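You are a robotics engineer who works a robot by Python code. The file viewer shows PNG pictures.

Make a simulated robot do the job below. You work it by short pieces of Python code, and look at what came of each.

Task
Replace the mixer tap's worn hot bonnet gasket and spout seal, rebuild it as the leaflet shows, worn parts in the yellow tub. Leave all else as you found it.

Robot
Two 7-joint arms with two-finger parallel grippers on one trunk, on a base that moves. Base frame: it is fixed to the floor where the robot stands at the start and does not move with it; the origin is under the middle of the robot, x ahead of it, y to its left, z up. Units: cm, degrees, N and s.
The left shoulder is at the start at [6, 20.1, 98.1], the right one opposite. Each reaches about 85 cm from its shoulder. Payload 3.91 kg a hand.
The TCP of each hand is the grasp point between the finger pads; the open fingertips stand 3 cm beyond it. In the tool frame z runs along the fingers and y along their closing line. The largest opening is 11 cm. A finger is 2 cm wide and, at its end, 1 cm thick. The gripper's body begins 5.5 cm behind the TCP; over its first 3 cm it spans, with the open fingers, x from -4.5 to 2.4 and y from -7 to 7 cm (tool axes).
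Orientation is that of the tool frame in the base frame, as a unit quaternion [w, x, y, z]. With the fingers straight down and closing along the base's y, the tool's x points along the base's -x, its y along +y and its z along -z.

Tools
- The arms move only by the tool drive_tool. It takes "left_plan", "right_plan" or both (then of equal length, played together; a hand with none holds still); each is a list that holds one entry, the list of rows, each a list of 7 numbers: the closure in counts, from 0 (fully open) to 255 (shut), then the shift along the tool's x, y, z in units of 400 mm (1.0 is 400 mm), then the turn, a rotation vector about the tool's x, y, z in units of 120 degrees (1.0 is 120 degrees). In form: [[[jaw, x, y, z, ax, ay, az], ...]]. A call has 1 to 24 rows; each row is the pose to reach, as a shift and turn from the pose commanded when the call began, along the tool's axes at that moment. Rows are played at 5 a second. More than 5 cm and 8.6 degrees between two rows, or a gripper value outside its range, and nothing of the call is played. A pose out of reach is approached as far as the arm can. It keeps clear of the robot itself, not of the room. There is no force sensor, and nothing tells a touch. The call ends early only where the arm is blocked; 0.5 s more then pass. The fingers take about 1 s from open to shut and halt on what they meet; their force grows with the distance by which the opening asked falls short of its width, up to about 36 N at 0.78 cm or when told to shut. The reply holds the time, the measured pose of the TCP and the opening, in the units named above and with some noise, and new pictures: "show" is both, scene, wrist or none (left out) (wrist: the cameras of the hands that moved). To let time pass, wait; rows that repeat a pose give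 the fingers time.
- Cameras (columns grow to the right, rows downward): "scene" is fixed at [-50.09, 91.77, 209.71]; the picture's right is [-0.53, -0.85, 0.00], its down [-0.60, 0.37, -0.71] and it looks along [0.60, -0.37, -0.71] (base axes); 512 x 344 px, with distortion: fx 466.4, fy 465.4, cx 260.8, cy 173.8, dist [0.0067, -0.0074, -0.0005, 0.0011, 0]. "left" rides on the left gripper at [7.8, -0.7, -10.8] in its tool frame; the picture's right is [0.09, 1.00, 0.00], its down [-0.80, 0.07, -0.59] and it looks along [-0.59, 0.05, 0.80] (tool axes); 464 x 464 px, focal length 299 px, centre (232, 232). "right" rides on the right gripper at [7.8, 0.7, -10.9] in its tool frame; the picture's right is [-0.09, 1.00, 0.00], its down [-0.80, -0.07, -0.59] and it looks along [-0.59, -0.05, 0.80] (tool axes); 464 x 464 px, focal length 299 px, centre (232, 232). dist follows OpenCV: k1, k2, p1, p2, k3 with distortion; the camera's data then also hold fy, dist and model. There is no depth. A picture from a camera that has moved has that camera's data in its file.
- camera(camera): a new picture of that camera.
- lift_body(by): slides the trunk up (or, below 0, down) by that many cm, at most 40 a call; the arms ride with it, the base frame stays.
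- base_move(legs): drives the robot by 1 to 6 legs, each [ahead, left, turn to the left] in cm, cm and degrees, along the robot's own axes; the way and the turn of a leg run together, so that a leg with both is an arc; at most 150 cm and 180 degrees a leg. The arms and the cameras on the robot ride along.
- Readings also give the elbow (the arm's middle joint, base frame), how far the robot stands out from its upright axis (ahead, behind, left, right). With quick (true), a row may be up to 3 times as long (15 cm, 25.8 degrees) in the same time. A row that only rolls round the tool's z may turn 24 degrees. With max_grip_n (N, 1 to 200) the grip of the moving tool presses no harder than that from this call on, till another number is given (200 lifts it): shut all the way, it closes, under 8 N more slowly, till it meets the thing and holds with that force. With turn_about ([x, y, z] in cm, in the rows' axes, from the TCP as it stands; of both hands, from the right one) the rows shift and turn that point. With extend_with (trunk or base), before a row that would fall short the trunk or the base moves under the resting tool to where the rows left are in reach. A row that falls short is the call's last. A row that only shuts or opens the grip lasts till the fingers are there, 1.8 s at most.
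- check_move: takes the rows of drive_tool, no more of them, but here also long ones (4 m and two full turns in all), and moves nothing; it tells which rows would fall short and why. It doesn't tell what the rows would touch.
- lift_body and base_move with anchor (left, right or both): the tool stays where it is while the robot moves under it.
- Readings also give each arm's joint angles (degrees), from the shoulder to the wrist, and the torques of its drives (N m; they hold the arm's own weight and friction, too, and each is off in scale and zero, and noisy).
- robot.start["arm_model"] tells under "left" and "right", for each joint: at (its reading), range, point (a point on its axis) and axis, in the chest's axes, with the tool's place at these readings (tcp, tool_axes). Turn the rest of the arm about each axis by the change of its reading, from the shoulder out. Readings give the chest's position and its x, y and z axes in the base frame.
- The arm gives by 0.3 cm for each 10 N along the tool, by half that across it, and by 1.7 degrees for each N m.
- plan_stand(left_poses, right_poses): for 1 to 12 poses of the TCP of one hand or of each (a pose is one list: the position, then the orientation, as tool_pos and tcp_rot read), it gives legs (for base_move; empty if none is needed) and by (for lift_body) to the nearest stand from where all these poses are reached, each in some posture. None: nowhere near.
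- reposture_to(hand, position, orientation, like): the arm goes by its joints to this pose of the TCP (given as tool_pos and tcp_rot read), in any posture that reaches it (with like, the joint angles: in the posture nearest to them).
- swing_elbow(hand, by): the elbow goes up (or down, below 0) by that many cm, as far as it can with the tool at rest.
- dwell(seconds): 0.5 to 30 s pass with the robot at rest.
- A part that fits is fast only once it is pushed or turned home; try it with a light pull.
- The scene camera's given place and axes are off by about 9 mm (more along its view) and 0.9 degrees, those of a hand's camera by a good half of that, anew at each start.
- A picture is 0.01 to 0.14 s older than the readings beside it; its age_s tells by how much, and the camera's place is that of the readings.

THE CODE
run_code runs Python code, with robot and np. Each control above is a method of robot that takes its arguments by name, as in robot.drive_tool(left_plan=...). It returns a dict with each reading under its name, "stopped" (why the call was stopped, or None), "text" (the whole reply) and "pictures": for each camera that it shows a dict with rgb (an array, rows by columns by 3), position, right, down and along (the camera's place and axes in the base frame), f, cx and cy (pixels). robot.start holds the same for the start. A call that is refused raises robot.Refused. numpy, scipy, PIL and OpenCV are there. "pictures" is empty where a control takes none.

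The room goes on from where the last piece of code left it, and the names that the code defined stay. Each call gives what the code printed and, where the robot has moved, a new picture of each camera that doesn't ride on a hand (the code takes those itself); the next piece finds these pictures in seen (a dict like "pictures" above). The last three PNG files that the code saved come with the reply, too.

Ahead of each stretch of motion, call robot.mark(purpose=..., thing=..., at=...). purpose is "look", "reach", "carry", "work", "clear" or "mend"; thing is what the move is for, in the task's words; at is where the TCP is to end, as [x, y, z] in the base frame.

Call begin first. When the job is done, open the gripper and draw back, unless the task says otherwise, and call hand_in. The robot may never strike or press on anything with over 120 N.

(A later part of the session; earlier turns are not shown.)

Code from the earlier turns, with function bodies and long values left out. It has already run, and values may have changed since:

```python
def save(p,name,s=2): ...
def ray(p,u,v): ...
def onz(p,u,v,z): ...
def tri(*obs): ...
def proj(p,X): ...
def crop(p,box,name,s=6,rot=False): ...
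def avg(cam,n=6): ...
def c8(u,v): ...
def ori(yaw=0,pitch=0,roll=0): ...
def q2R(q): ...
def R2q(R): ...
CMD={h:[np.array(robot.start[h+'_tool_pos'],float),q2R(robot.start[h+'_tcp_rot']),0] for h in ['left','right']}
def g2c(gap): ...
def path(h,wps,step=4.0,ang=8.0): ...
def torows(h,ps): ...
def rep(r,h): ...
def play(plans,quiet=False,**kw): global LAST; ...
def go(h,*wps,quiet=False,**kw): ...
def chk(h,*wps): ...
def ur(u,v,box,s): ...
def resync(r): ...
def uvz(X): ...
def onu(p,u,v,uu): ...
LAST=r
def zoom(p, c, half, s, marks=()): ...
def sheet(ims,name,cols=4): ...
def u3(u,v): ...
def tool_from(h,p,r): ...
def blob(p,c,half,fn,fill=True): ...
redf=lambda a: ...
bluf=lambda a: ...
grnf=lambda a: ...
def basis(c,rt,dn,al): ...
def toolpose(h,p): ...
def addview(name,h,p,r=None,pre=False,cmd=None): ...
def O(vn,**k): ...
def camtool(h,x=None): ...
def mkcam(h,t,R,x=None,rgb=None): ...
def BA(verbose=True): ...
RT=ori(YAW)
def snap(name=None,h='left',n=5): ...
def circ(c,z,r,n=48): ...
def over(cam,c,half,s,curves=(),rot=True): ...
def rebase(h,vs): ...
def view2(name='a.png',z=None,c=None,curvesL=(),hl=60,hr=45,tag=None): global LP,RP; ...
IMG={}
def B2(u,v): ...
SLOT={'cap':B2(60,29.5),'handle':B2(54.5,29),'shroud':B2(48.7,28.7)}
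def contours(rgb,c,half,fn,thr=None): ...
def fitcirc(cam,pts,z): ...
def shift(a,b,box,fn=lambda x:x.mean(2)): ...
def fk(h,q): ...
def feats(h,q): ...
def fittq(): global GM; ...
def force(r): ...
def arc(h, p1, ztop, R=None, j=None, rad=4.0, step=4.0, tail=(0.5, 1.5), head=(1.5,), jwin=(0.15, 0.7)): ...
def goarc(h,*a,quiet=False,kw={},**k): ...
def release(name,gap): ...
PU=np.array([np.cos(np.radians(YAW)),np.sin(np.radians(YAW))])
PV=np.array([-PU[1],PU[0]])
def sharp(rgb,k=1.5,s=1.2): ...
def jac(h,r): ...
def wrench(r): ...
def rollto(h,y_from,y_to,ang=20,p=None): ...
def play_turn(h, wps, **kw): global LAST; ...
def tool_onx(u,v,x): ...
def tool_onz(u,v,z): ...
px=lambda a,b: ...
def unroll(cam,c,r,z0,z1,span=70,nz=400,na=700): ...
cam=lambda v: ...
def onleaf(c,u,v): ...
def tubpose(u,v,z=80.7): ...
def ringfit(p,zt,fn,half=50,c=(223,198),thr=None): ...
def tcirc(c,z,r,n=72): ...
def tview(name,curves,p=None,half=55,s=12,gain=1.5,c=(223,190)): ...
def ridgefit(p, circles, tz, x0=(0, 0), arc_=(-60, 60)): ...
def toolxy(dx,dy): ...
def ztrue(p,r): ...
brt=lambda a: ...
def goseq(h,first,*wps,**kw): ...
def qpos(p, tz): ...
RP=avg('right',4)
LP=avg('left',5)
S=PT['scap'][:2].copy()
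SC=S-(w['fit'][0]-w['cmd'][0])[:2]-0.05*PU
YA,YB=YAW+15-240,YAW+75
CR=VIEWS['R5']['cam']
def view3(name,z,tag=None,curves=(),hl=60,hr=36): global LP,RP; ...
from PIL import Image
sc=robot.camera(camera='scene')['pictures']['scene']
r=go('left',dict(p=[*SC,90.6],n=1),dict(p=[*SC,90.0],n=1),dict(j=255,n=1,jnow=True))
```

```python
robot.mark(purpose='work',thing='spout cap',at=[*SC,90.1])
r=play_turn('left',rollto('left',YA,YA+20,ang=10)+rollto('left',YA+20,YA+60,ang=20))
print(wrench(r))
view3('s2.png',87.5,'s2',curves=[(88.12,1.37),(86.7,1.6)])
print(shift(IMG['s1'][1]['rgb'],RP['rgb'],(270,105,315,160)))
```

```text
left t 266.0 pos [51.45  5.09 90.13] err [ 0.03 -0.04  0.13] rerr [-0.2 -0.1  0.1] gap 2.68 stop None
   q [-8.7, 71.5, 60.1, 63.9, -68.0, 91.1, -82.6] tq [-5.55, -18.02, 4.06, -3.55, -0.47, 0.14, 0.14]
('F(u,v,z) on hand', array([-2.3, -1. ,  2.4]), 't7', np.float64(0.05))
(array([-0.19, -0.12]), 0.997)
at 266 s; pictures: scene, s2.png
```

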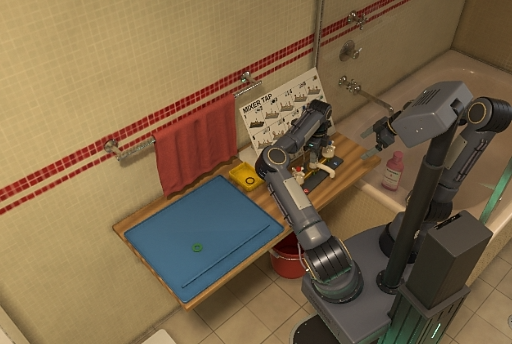

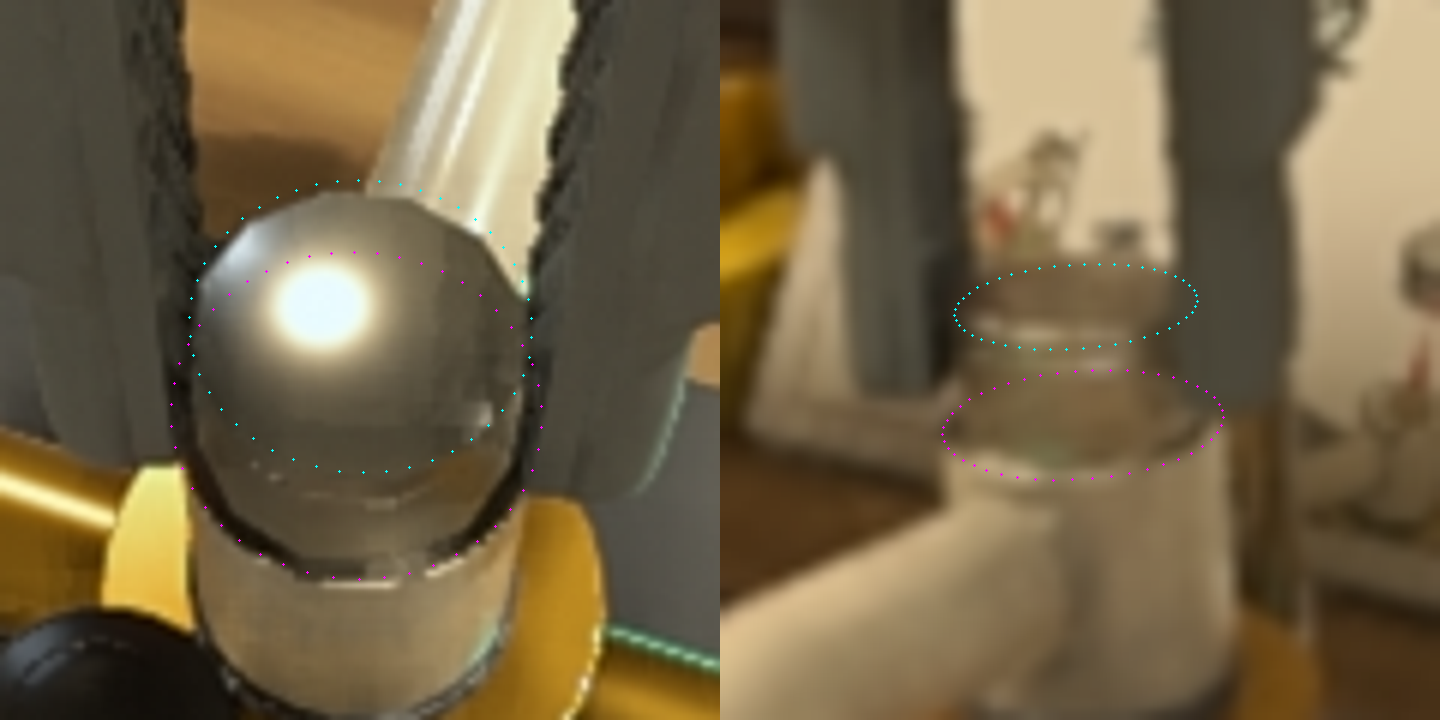

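```python
r=play_turn('left',rollto('left',YA+60,YB,ang=20,p=[*SC,90.45]))
print(wrench(r))
view3('s3.png',87.5,'s3',curves=[(88.12,1.37),(86.7,1.6)])
print(shift(IMG['s1'][1]['rgb'],RP['rgb'],(270,105,315,160)))
for i in range(3):
    rr=robot.camera(camera='left'); print({k:v for k,v in rr.items() if k in('left_tool_pos','left_joint torques')})
```

```text
left t 268.8 pos [51.53  5.12 90.27] err [ 0.11 -0.01 -0.18] rerr [-0.  -0.   0.3] gap 2.68 stop None
   q [-20.8, 60.7, 29.0, 63.5, -41.6, 78.2, 147.7] tq [-8.4, -22.67, 5.6, -8.04, 0.03, -0.29, 0.11]
('F(u,v,z) on hand', array([-0.5,  1.2, -9.3]), 't7', np.float64(0.02))
(array([-1.12, -1.66]), 0.97)
{}
{}
{}
at 269 s; pictures: scene, s3.png
```

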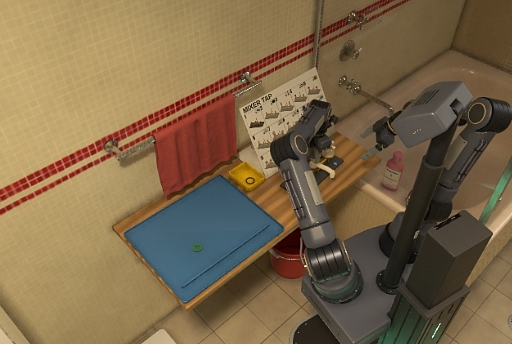

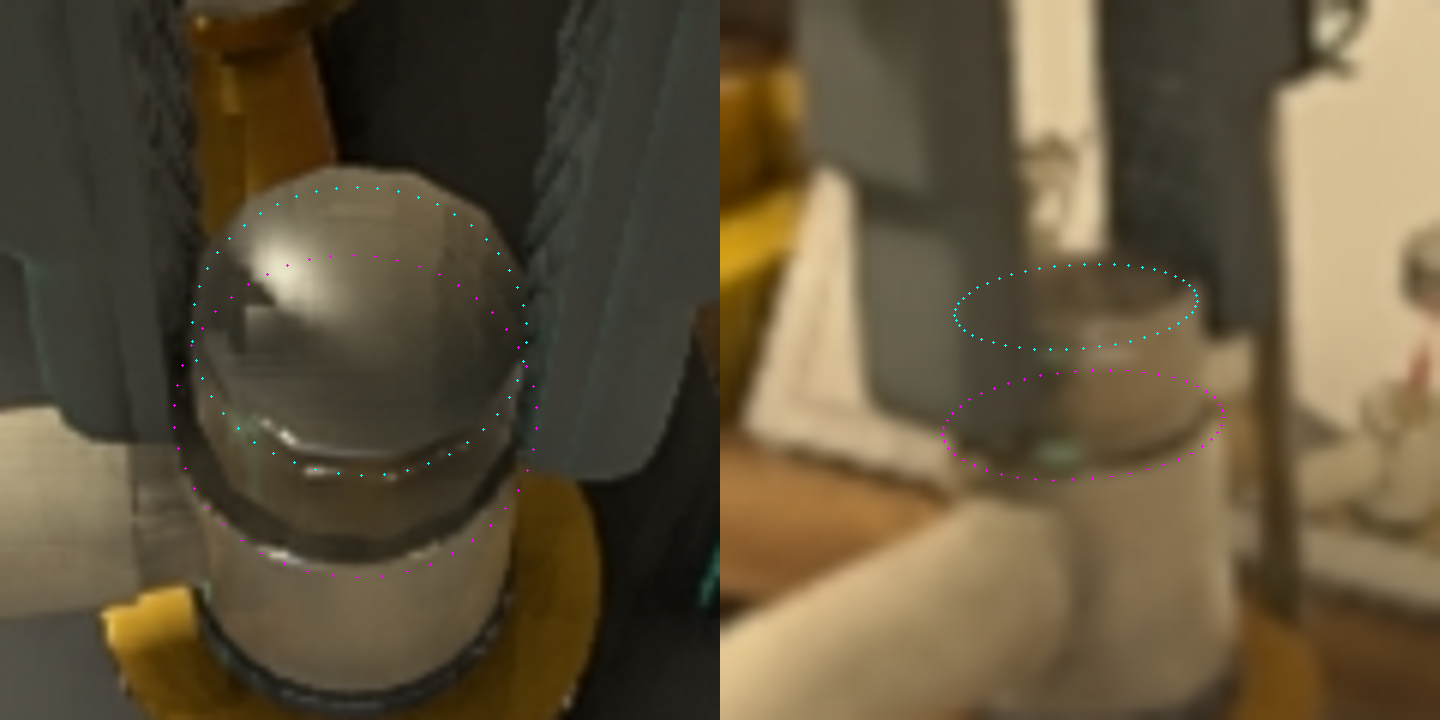

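```python
def rewind(z,y0,y1,gap=3.5):
    return play_turn('left',[dict(p=[*SC,z],j=g2c(gap),n=1,jnow=True),dict(n=1)]+rollto('left',y0,y1,ang=21.5,p=[*SC,z]))
robot.mark(purpose='work',thing='spout cap',at=[*SC,90.55])
# rollto interpolates from the present command, so set the height in the first row only
def rewind(z,y0,y1,gap=3.5):
    w=[dict(p=[*SC,z],j=g2c(gap),n=1,jnow=True),dict(n=1)]+rollto('left',y0,y1,ang=21.5)
    return play_turn('left',w)
r=rewind(90.12,YB,YA); print(wrench(r))
view3('s4.png',87.5,'s4',curves=[(88.25,1.37),(86.7,1.6)])
print(shift(IMG['s1'][1]['rgb'],RP['rgb'],(270,105,315,160)),shift(IMG['s1'][1]['rgb'],RP['rgb'],(150,70,200,110)))
```

```text
left t 272.6 pos [51.48  5.08 90.12] err [ 0.06 -0.05  0.  ] rerr [-0.2 -0.1 -0.1] gap 3.52 stop None
   q [-7.4, 74.2, 65.5, 63.8, -72.8, 94.1, -142.1] tq [-6.95, -18.36, 6.12, -2.6, -0.09, -0.04, 0.1]
('F(u,v,z) on hand', array([-0.6,  0.2, -0.9]), 't7', np.float64(0.01))
(array([-1.22, -1.53]), 0.976) (array([-0.04,  0.11]), 0.999)
at 273 s; pictures: scene, s4.png
```

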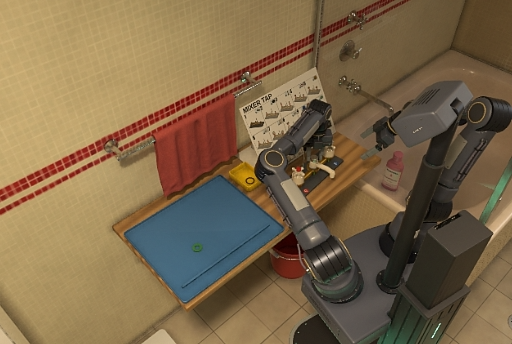

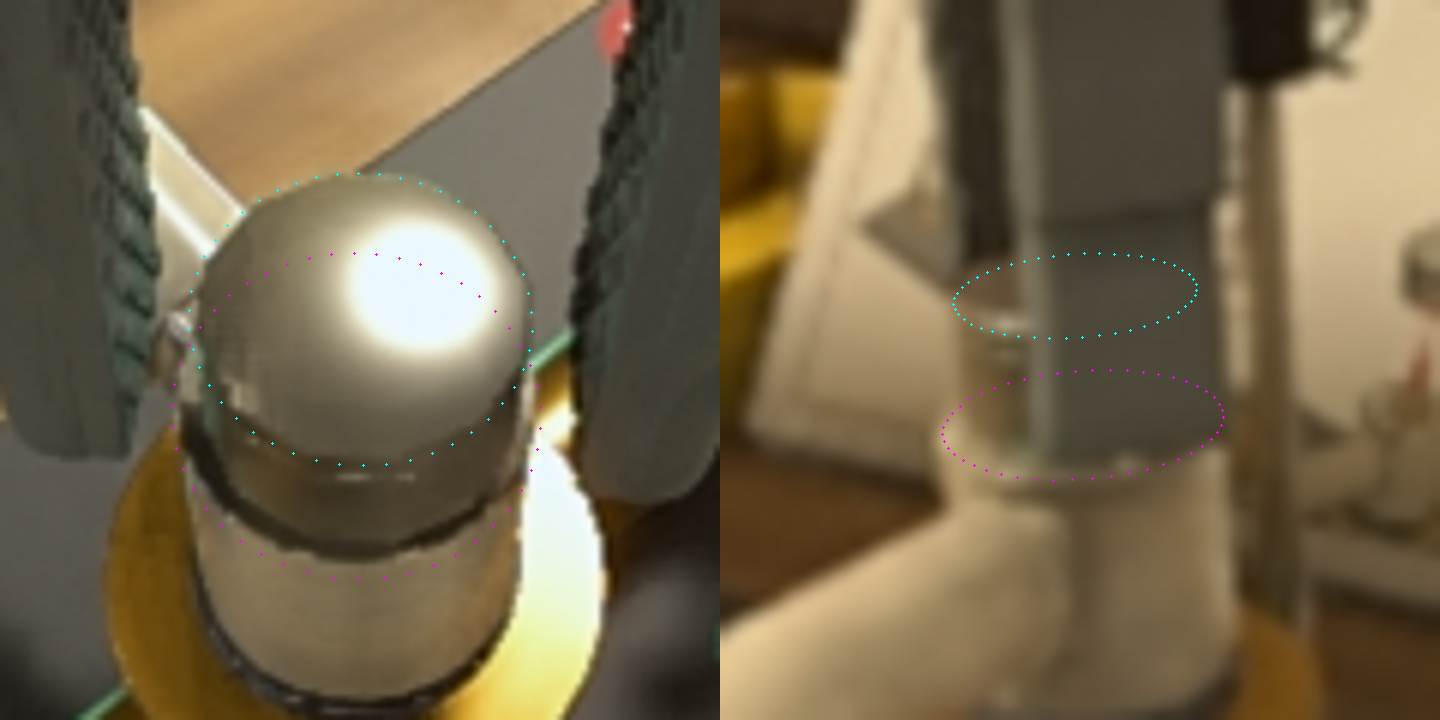

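```python
def stroke_up(z0,z1,y0=None,y1=None):
    y0=YA if y0 is None else y0; y1=YB if y1 is None else y1
    n=int(np.ceil(abs(y1-y0)/20)); w=[dict(j=255,n=1,jnow=True)]
    for i in range(1,n+1):
        t=i/n; w.append(dict(p=[*SC,z0+(z1-z0)*t],R=ori(y0+(y1-y0)*t),n=1))
    return play_turn('left',w)
r=stroke_up(90.2,90.55); print(wrench(r))
view3('s5.png',87.5,'s5',curves=[(88.37,1.37),(86.7,1.6)])
print(shift(IMG['s1'][1]['rgb'],RP['rgb'],(270,105,315,160)))
```

```text
left t 277.1 pos [51.57  5.07 90.14] err [ 0.15 -0.06 -0.41] rerr [-0.2 -0.1  0.3] gap 2.68 stop None
   q [-20.3, 60.8, 29.8, 63.7, -42.0, 78.0, 147.9] tq [-7.25, -23.39, 4.88, -7.51, -0.17, 0.45, 0.12]
('F(u,v,z) on hand', array([ -0.4,  -2.3, -10. ]), 't7', np.float64(0.03))
(array([-0.96, -2.17]), 0.962)
at 277 s; pictures: scene, s5.png
```

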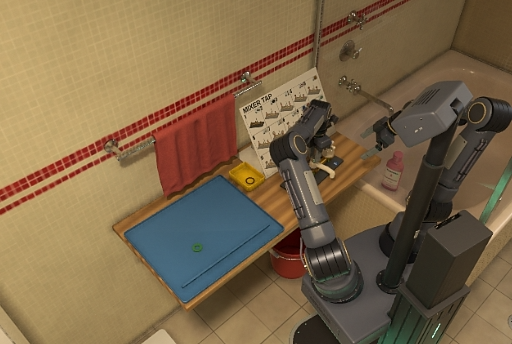

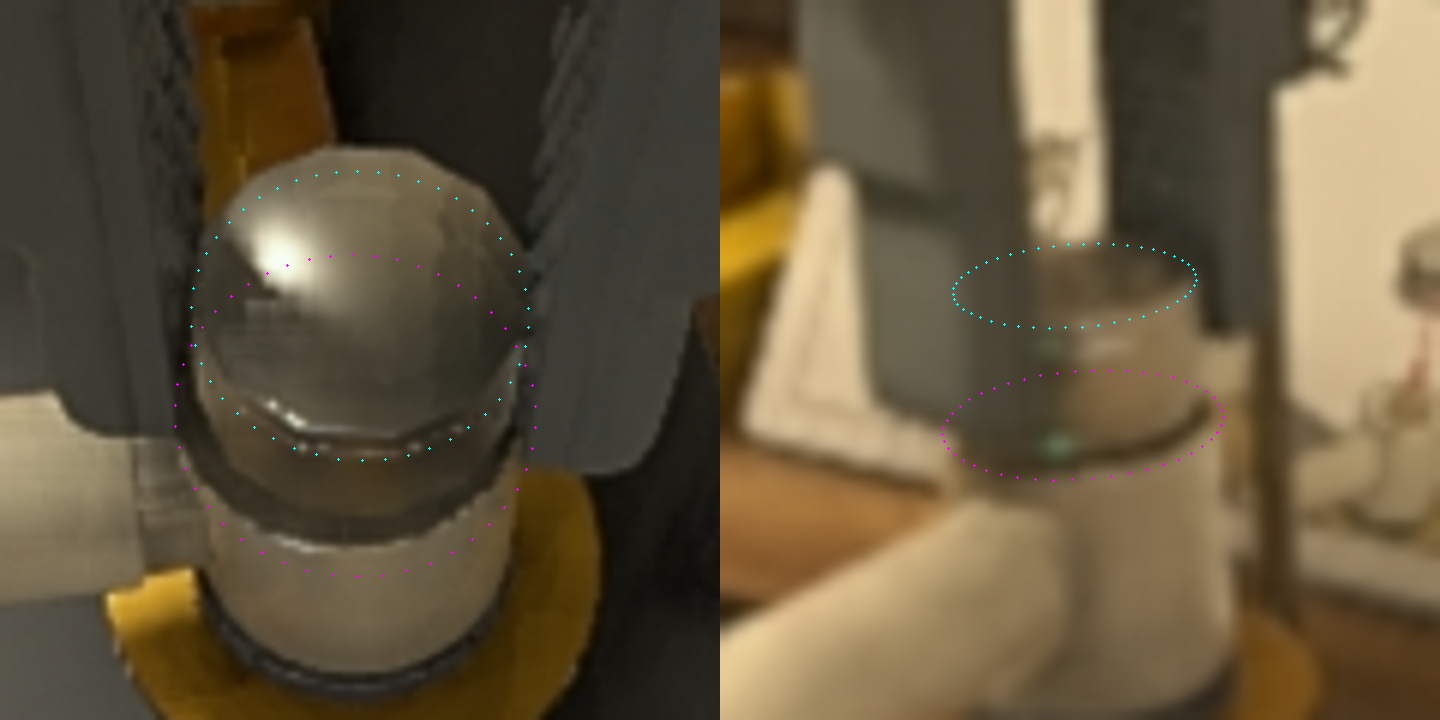

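```python
r=rewind(90.15,YB,YA); print(wrench(r))
r=stroke_up(90.25,90.5,YA,YA+150); w=wrench(r); print(w)
if w[1][2]<-3.5:
    r=play_turn('left',rollto('left',YA+150,YB,ang=20,p=[*SC,90.56])); print(wrench(r))
view3('s6.png',87.5,'s6',curves=[(88.45,1.37),(86.7,1.6)])
```

```text
left t 280.7 pos [51.44  5.1  90.21] err [ 0.02 -0.03  0.06] rerr [-0.2  0.2 -0.3] gap 3.47 stop None
   q [-7.6, 73.8, 65.4, 63.3, -72.3, 94.5, -142.5] tq [-7.17, -17.58, 5.99, -2.71, 0.06, 0.08, 0.08]
('F(u,v,z) on hand', array([ 0.1, -0.2, -0.3]), 't7', np.float64(-0.01))
left t 283.4 pos [51.57  4.99 90.28] err [ 0.15 -0.14 -0.22] rerr [-0.2 -0.6 -0.1] gap 2.66 stop None
   q [-11.5, 67.6, 51.8, 63.9, -60.9, 87.0, 5.1] tq [-8.4, -21.32, 7.13, -4.23, 0.21, 0.28, 0.14]
('F(u,v,z) on hand', array([ 1.2, -1. , -7.5]), 't7', np.float64(0.05))
left t 285.4 pos [51.45  5.12 90.34] err [ 0.03 -0.01 -0.22] rerr [-0.2  0.1 -0.1] gap 2.66 stop None
   q [-20.3, 60.9, 30.1, 63.4, -42.3, 78.5, 147.7] tq [-8.59, -21.27, 5.75, -7.41, 0.14, -0.33, 0.14]
('F(u,v,z) on hand', array([ 0. ,  1.6, -7.4]), 't7', np.float64(0.05))
at 285 s; pictures: scene, s6.png
```

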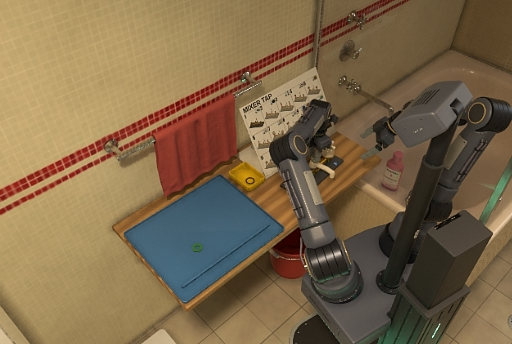

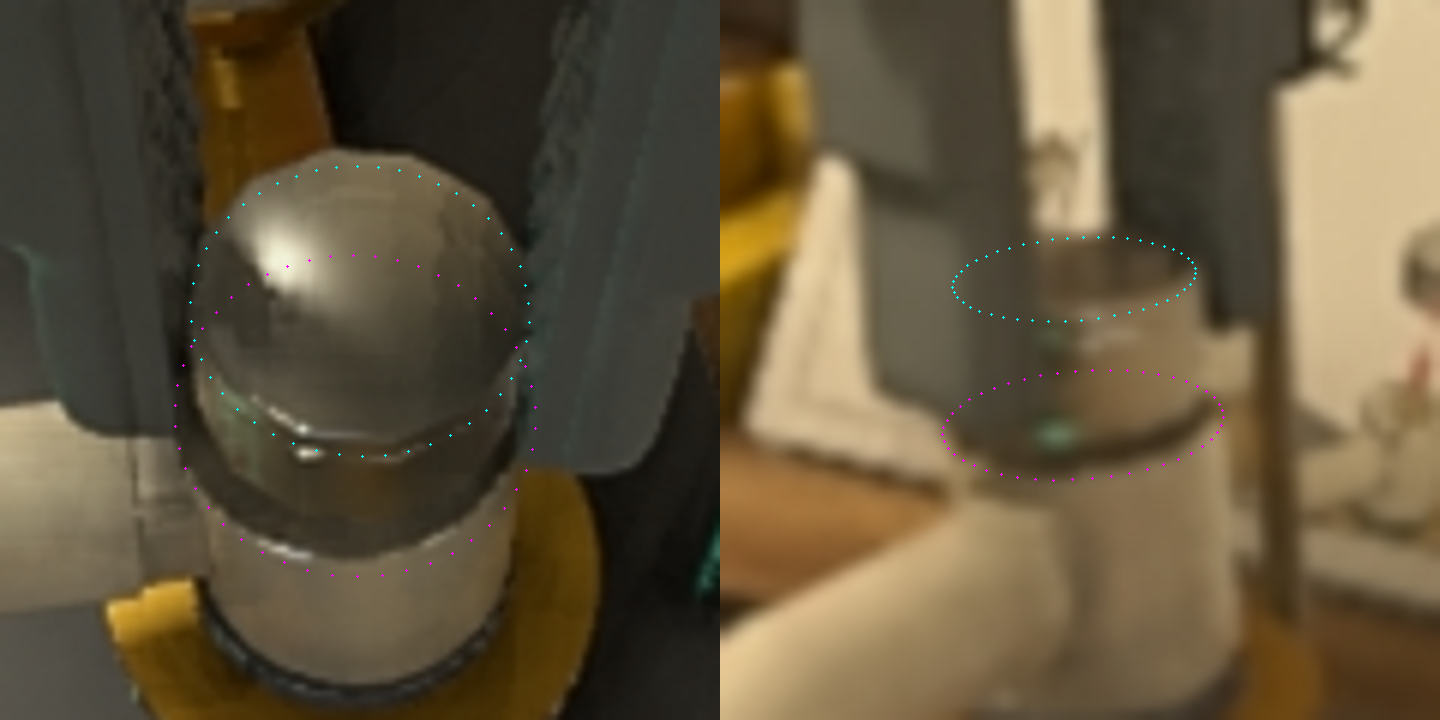

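```python
r=rewind(90.25,YB,YA); print(wrench(r))
r=stroke_up(90.35,90.62,YA,YA+225); w=wrench(r); print(w)
view3('s7.png',87.5,'s7',curves=[(88.55,1.37),(86.7,1.6)])
```

```text
left t 289.0 pos [51.58  4.96 90.12] err [ 0.16 -0.17 -0.13] rerr [ 0.1  0.1 -0.1] gap 3.45 stop None
   q [-7.9, 74.0, 65.5, 63.1, -72.7, 94.9, -142.3] tq [-7.03, -18.04, 5.58, -2.73, -0.01, 0.02, 0.13]
('F(u,v,z) on hand', array([-0.3, -0. ,  0.1]), 't7', np.float64(0.04))
left t 292.6 pos [51.38  4.98 90.64] err [-0.04 -0.15  0.02] rerr [-0.1  0.2 -0.2] gap 2.7 stop None
   q [-15.2, 64.2, 42.4, 63.1, -52.3, 83.5, 76.7] tq [-6.81, -18.82, 5.09, -4.49, 0.06, 0.07, 0.15]
('F(u,v,z) on hand', array([ 0.2, -0.3, -1.3]), 't7', np.float64(0.06))
at 293 s; pictures: scene, s7.png
```

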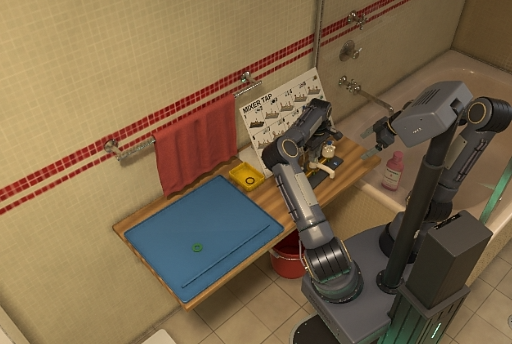

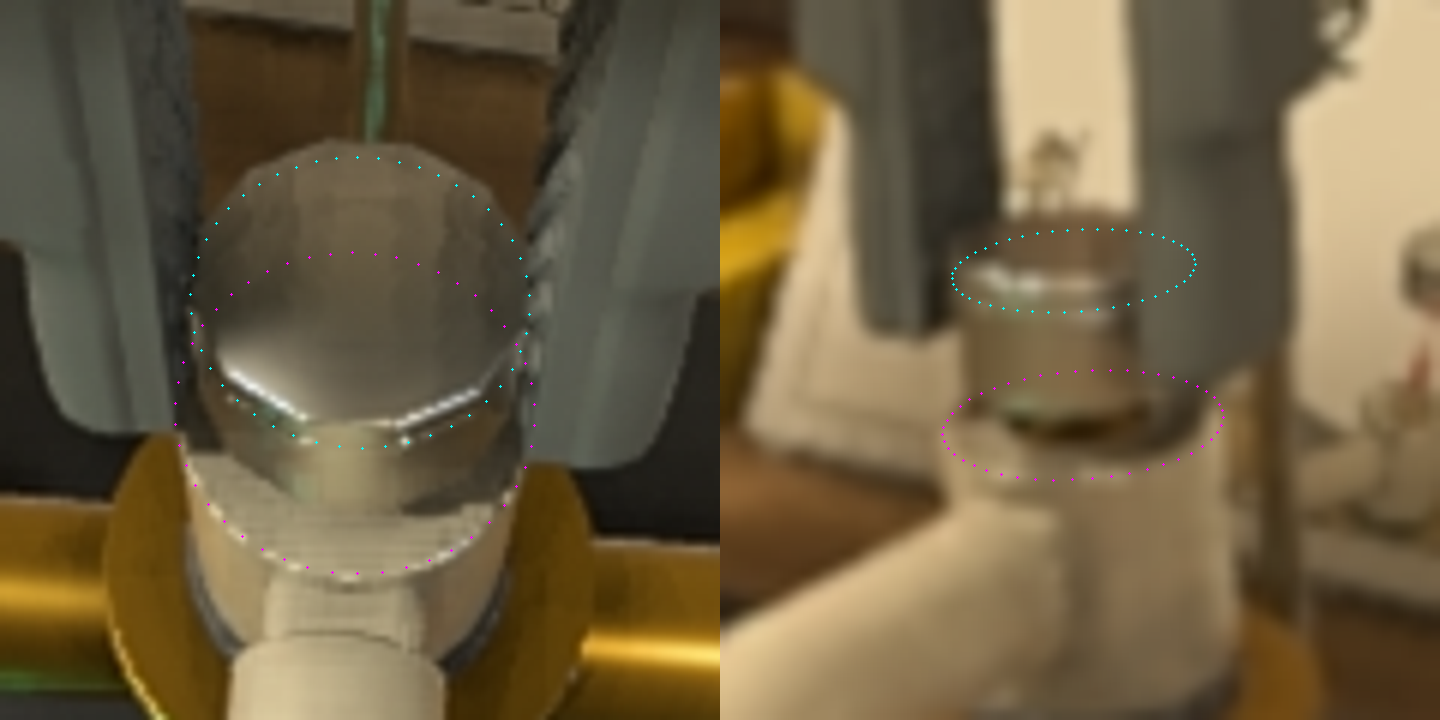

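```python
CAP_OFF=dict(z=90.62,turn=1125)
robot.mark(purpose='carry',thing='spout cap',at=[*SLOT['shroud'],82.7])
r=go('left',dict(p=[*SC,91.2],n=1),dict(p=[*SC,92.5],n=1),dict(p=[*SC,94.0],n=1)); print(wrench(r))
view3('s8.png',88,'s8',curves=[(88.0,0.75),(86.7,1.6)],hl=90,hr=45)
print(SLOT)
```

```text
left t 293.7 pos [51.51  4.93 94.02] err [ 0.09 -0.2   0.02] rerr [-0.   0.2 -0. ] gap 2.7 stop None
   q [-17.1, 62.3, 42.7, 59.7, -50.6, 87.6, 75.2] tq [-6.92, -17.83, 4.47, -4.96, -0.01, 0.0, 0.11]
('F(u,v,z) on hand', array([-0.2,  0.1, -0.1]), 't7', np.float64(0.02))
{'cap': array([52.9885, 40.73  ]), 'handle': array([47.697 , 39.1565]), 'shroud': array([41.327, 37.876]), 'ring': array([50.3365, 46.3145]), 'bonnet': array([42.2404, 46.0125])}
at 294 s; pictures: scene, s8.png
```

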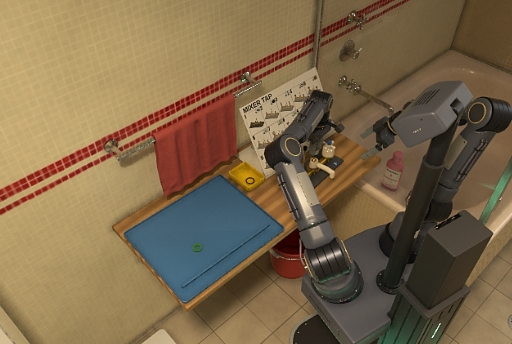

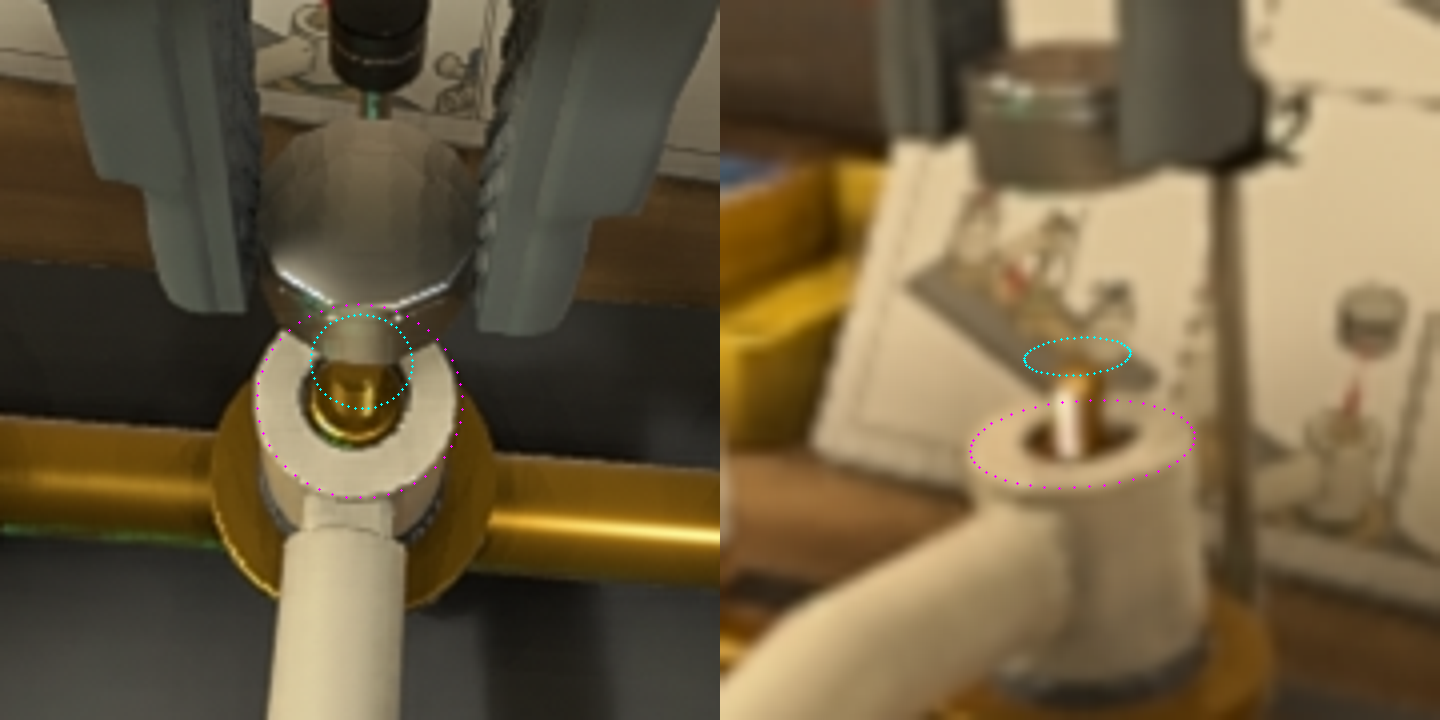

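```python
cl=mkcam('left',np.array(LAST['left_tool_pos']),CMD['left'][1],rgb=LP['rgb']); cr=dict(CR,rgb=RP['rgb'])
cv=[circ(S,90.72,1.37),circ(S,92.0,1.37),circ(S,87.85,0.38),circ(S,86.65,0.8),circ(S,83.75,1.62),circ(S,83.4,1.62)]
sheet([over(cr,proj(cr,[*S,90.2]),30,12,cv),over(cr,proj(cr,[*S,85.2]),30,12,cv)],'a.png',2)
Image.fromarray(np.asarray(LP['rgb']).astype(np.uint8)).rotate(180).resize((1160,1160),Image.BICUBIC).save('b.png')
chk('right',dict(p=[*S,96],R=RT),dict(p=[*S,87.6],R=RT))
print(robot.start['arm_model']['right'])
```

```text
right hand would fall short: row 1, 2 (row 1: the arm would meet the other arm; short by 5.3 cm and 14.0 degrees; no clear posture reaches the last pose from here; it does with the base 10.0 cm ahead and 0.0 to the left and the trunk moved by -15.0; with extend_with the robot looks for a place from which the rows are in reach)
{'at': [-31.02, 19.34, 21.5, 102.81, -19.62, 76.38, 59.96], 'range': [[-129.0, 129.0], [-84.0, 118.0], [-147.0, 147.0], [2.0, 152.0], [-164.0, 164.0], [-115.0, 115.0], [-172.0, 172.0]], 'point': [[5.93, -14.7, -15.11], [5.92, -20.24, 0.01], [8.79, -21.9, 9.59], [15.49, -25.79, 31.95], [20.35, -17.38, 29.61], [30.67, 0.47, 24.64], [30.68, 0.48, 17.64]], 'axis': [[0.0008, 0.3438, -0.939], [-0.5156, 0.8047, 0.2942], [0.283, -0.1642, 0.945], [-0.7761, 0.5397, 0.3262], [0.4867, 0.8416, -0.2342], [-0.8657, 0.5006, -0.0003], [0.0009, 0.001, -1.0]], 'slides': [False, False, False, False, False, False, False], 'tcp': [30.69, 0.49, 4.14], 'tool_axes': [[-1.0, 0.0, -0.0009], [0.0, 1.0, 0.001], [0.0009, 0.001, -1.0]]}
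at 294 s; pictures: scene, a.png, b.png
```

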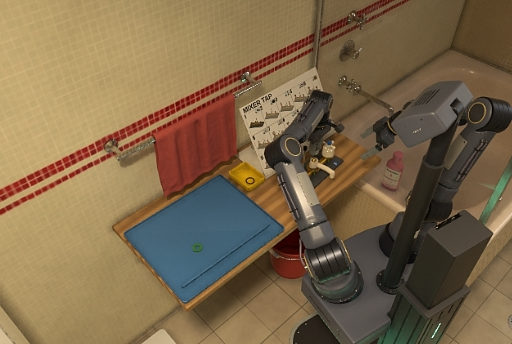

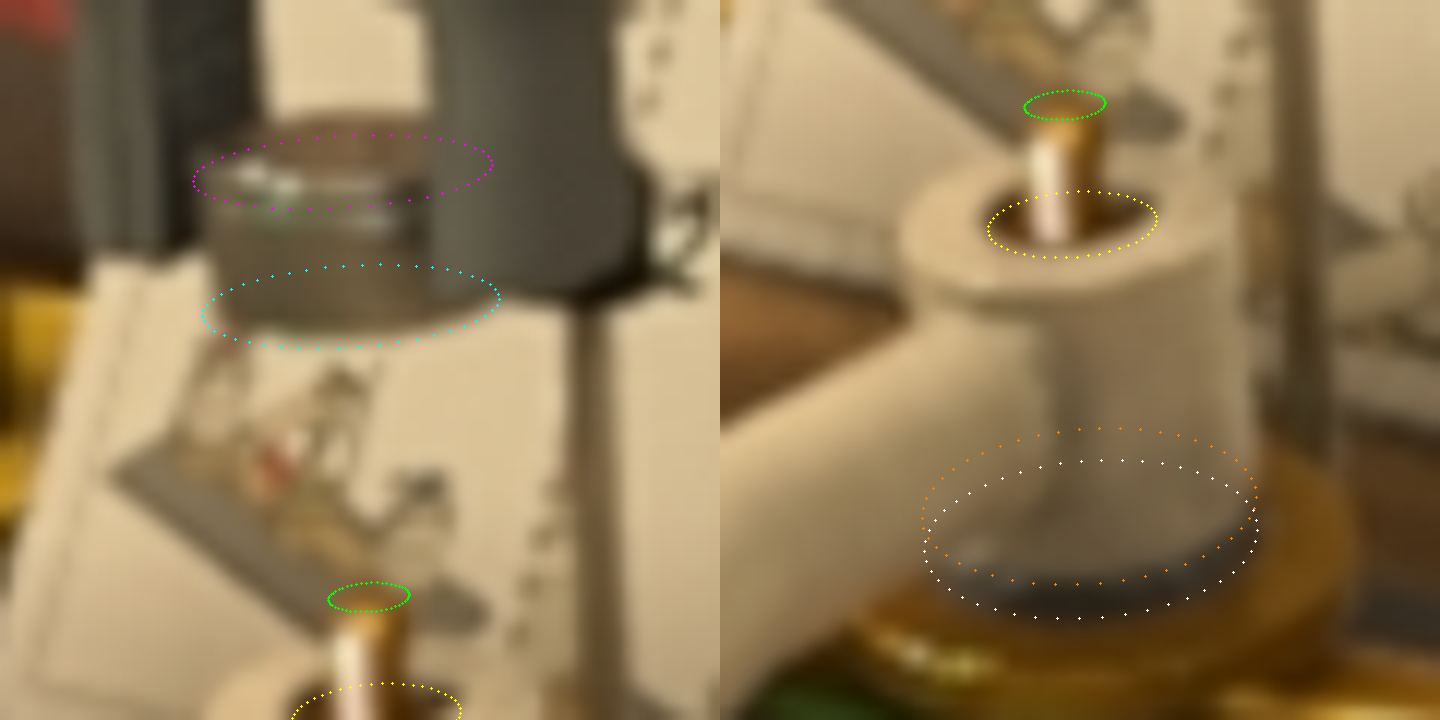

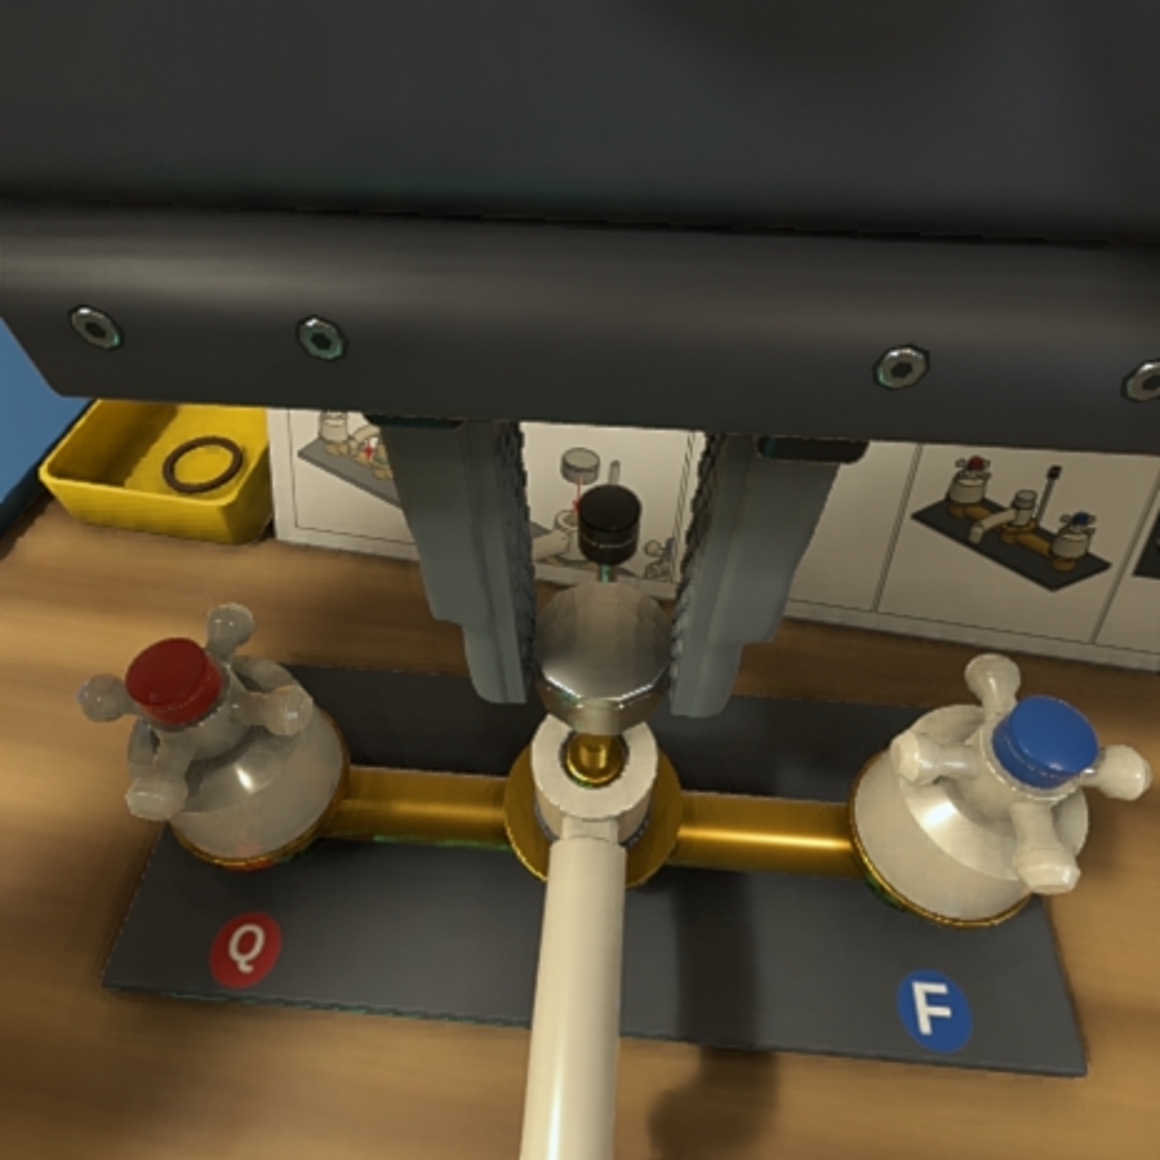

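```python
SLOT['scap']=SLOT['shroud'].copy()
robot.mark(purpose='carry',thing='spout cap',at=[*SLOT['scap'],82.7])
r=goarc('left',[*SLOT['scap'],83.0],95.0,head=(1.0,),tail=(0.5,1.8)); print(wrench(r))
r=go('left',dict(p=[*SLOT['scap'],82.65],n=1)); print(wrench(r))
p=avg('left',4); IMG['scap_down']=(p,None,list(CMD['left']),dict(LAST)); crop(p,(160,130,290,260),'a.png',6,rot=True)
chk('right',dict(p=[*S,96],R=RT),dict(p=[*S,87.6],R=RT))
```

```text
left t 297.4 pos [41.34 37.8  83.  ] err [ 0.01 -0.08  0.  ] rerr [-0.2 -0.   0.1] gap 2.7 stop None
   q [36.3, 33.5, 43.2, 113.3, -53.7, 56.3, 57.0] tq [-5.16, -12.5, 4.1, -4.24, -0.04, 0.11, 0.12]
('F(u,v,z) on hand', array([-0.2, -0.5, -1.1]), 't7', np.float64(0.03))
left t 297.8 pos [41.41 37.78 82.88] err [ 0.08 -0.1   0.23] rerr [-0.1 -0.   0.1] gap 2.7 stop None
   q [36.1, 33.9, 42.9, 113.2, -54.0, 56.2, 57.2] tq [-4.65, -10.52, 2.94, -3.54, -0.1, -0.34, 0.1]
('F(u,v,z) on hand', array([-1.6,  0.9,  7.1]), 't7', np.float64(0.01))
every row is in reach
at 298 s; pictures: scene, a.png
```

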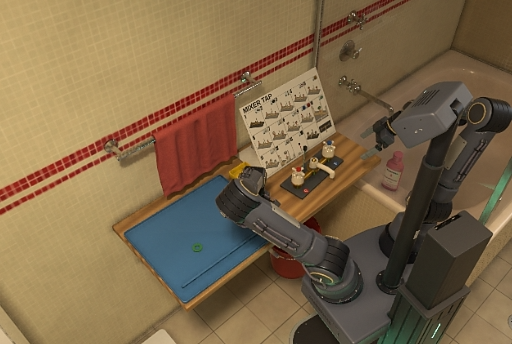

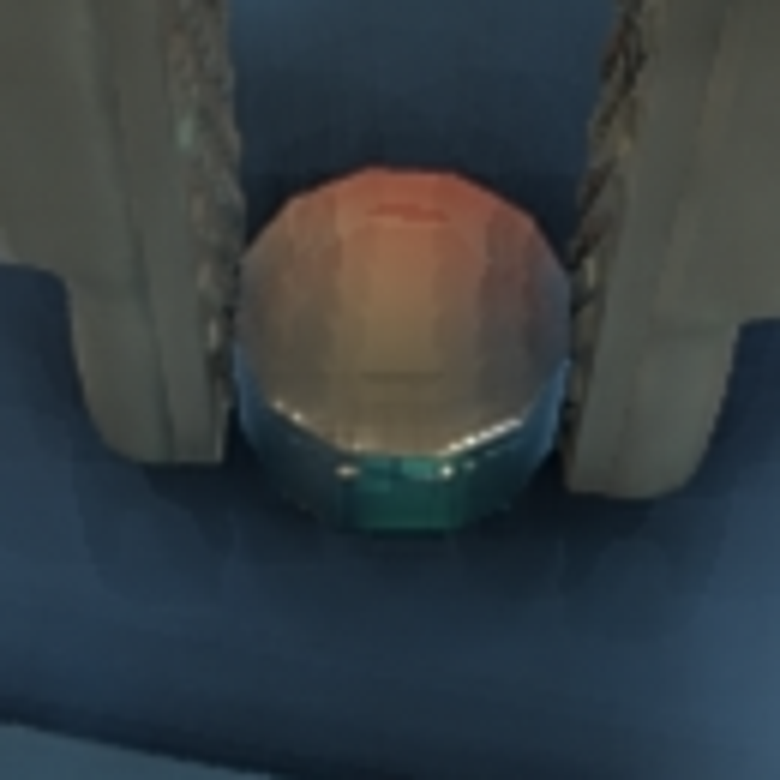

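```python
robot.mark(purpose='clear',thing='spout cap',at=[*SLOT['scap'],82.83])
r=go('left',dict(p=[*SLOT['scap'],82.83],j=g2c(4.6),n=1,jnow=True),dict(n=1),quiet=True)
p=avg('left',4); IMG['scap_put']=(p,None,list(CMD['left']),dict(LAST)); print(r['left_finger_gap'],wrench(r))
crop(p,(160,130,290,260),'a.png',6,rot=True)
SR=S-np.array([0.05,-0.15])
LW=np.r_[S+24*PV-1*PU,95.0]
robot.mark(purpose='reach',thing='spout',at=[*SR,87.4])
pl=arc('left',LW,95.0,head=(1.0,2.5),tail=(),step=2.5)
pr=path('right',[dict(p=[47.5,0.0,96.5],R=ori(29,14),j=g2c(6),n=5),dict(p=[50.7,4.2,95.0],R=ori(20.5,3.5),j=g2c(4.8),n=2),dict(p=[*SR,93.3],R=RT,n=1),dict(p=[*SR,92.0],n=1)])
print(len(pl),len(pr))
r=play({'left':pl,'right':pr}); print(r['right_elbow'],np.array(r['right_elbow'][:2])@PV)
RP=avg('right',4); IMG['r0']=(None,RP,list(CMD['right']),dict(LAST))
c=mkcam('right',np.array(r['right_tool_pos']),CMD['right'][1],rgb=RP['rgb'])
over(c,proj(c,[*S,86]),75,6,[circ(S,86.7,1.6),circ(S,87.8,0.38),circ(S,83.2,2.55)]).save('b.png')
```

```text
4.61 ('F(u,v,z) on hand', array([-0. , -0.1, -0.5]), 't7', np.float64(-0.02))
10 9
left t 301.8 pos [43.18 27.59 94.94] err [-0.05 -0.05 -0.06] rerr [-0.1  0.1  0.1] gap 4.61 stop None
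   q [19.3, 30.8, 50.8, 100.8, -42.4, 75.3, 64.5] tq [-5.03, -12.31, 4.41, -5.3, 0.03, 0.05, 0.08]
right t 301.8 pos [51.58  5.15 92.11] err [ 0.09 -0.1   0.11] rerr [-0.   0.2  0.3] gap 4.81 stop None
   q [-19.4, 39.2, -0.9, 82.4, -20.0, 66.5, 9.8] tq [-3.3, -15.25, 2.09, -6.54, 0.07, -0.01, -0.03]
[25.81, -8.39, 125.0] -15.897562443425587
at 302 s; pictures: scene, a.png, b.png
```

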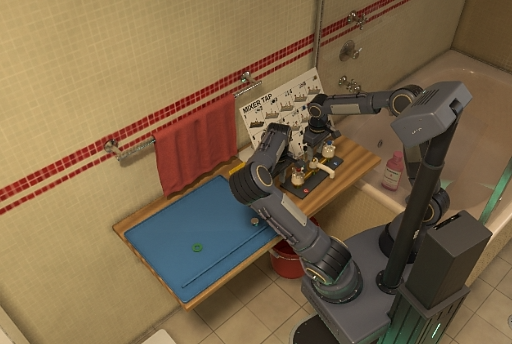

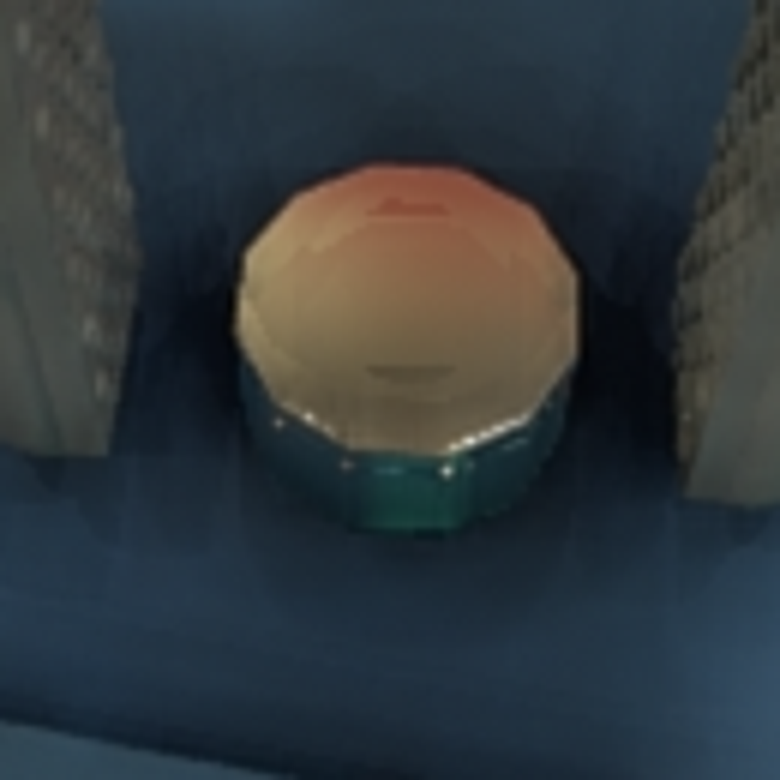

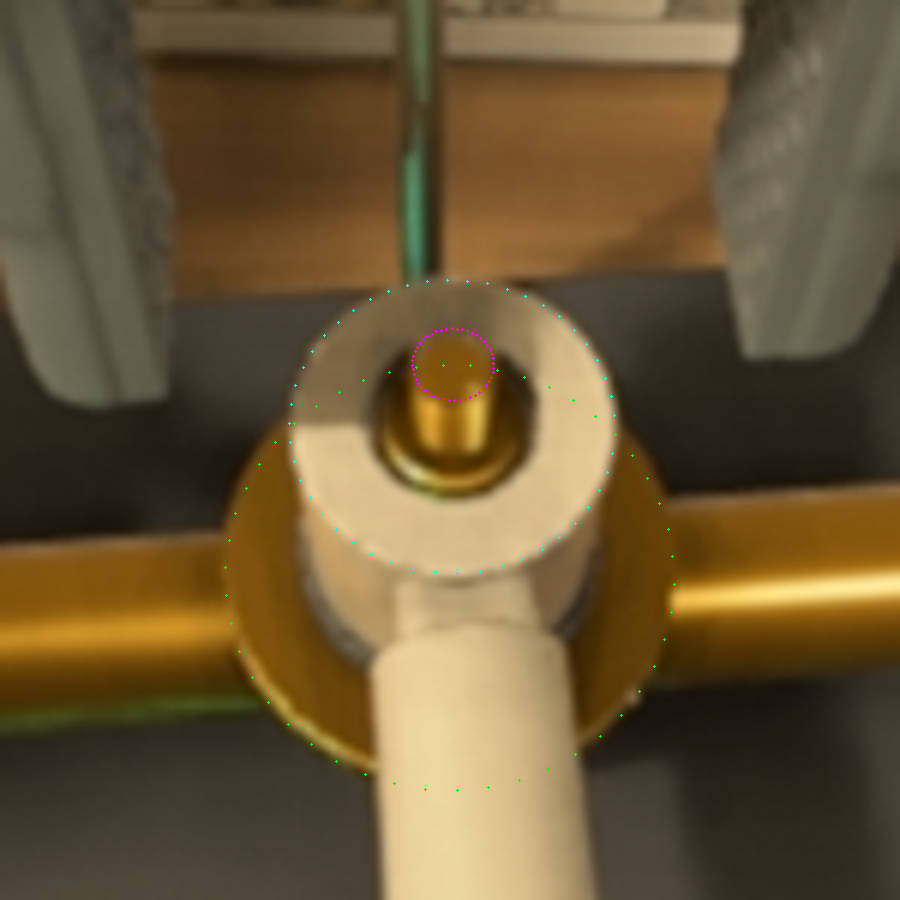

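```python
SR=SR+np.array([-0.03,-0.04])
robot.mark(purpose='reach',thing='spout',at=[*SR,87.3])
r=go('right',dict(p=[*SR,89.5],n=1),dict(p=[*SR,87.8],n=1),dict(p=[*SR,87.3],n=1))
def rview(tag,name=None,z=85.5,curves=None,half=75):
    global RP
    RP=avg('right',4); IMG[tag]=(None,RP,list(CMD['right']),dict(LAST))
    c=mkcam('right',np.array(LAST['right_tool_pos']),CMD['right'][1],rgb=RP['rgb'])
    cv=[circ(S,a,b) for a,b in (curves or [(86.7,1.6),(87.8,0.38),(83.2,2.55)])]
    im=over(c,proj(c,[*S,z]),half,int(450//half),cv)
    if name: im.save(name)
    return im
a=rview('r1')
r=go('right',dict(j=255,n=1,jnow=True),max_grip_n=200)
b=rview('r2'); sheet([a,b],'a.png',2)
```

```text
right t 302.6 pos [51.51  5.16 87.32] err [ 0.05 -0.05  0.02] rerr [-0.1  0.3  0.3] gap 4.81 stop None
   q [-18.1, 42.8, -1.7, 85.4, -20.9, 59.6, 10.6] tq [-3.87, -15.74, 2.08, -5.89, -0.03, 0.05, 0.05]
right t 303.9 pos [51.52  5.04 87.39] err [ 0.06 -0.17  0.09] rerr [ 0.3  0.2 -0.1] gap 3.11 stop None
   q [-18.0, 42.7, -1.7, 85.6, -20.8, 59.2, 10.7] tq [-4.18, -15.17, 2.82, -7.03, 0.25, -0.2, 0.06]
at 304 s; pictures: scene, a.png
```

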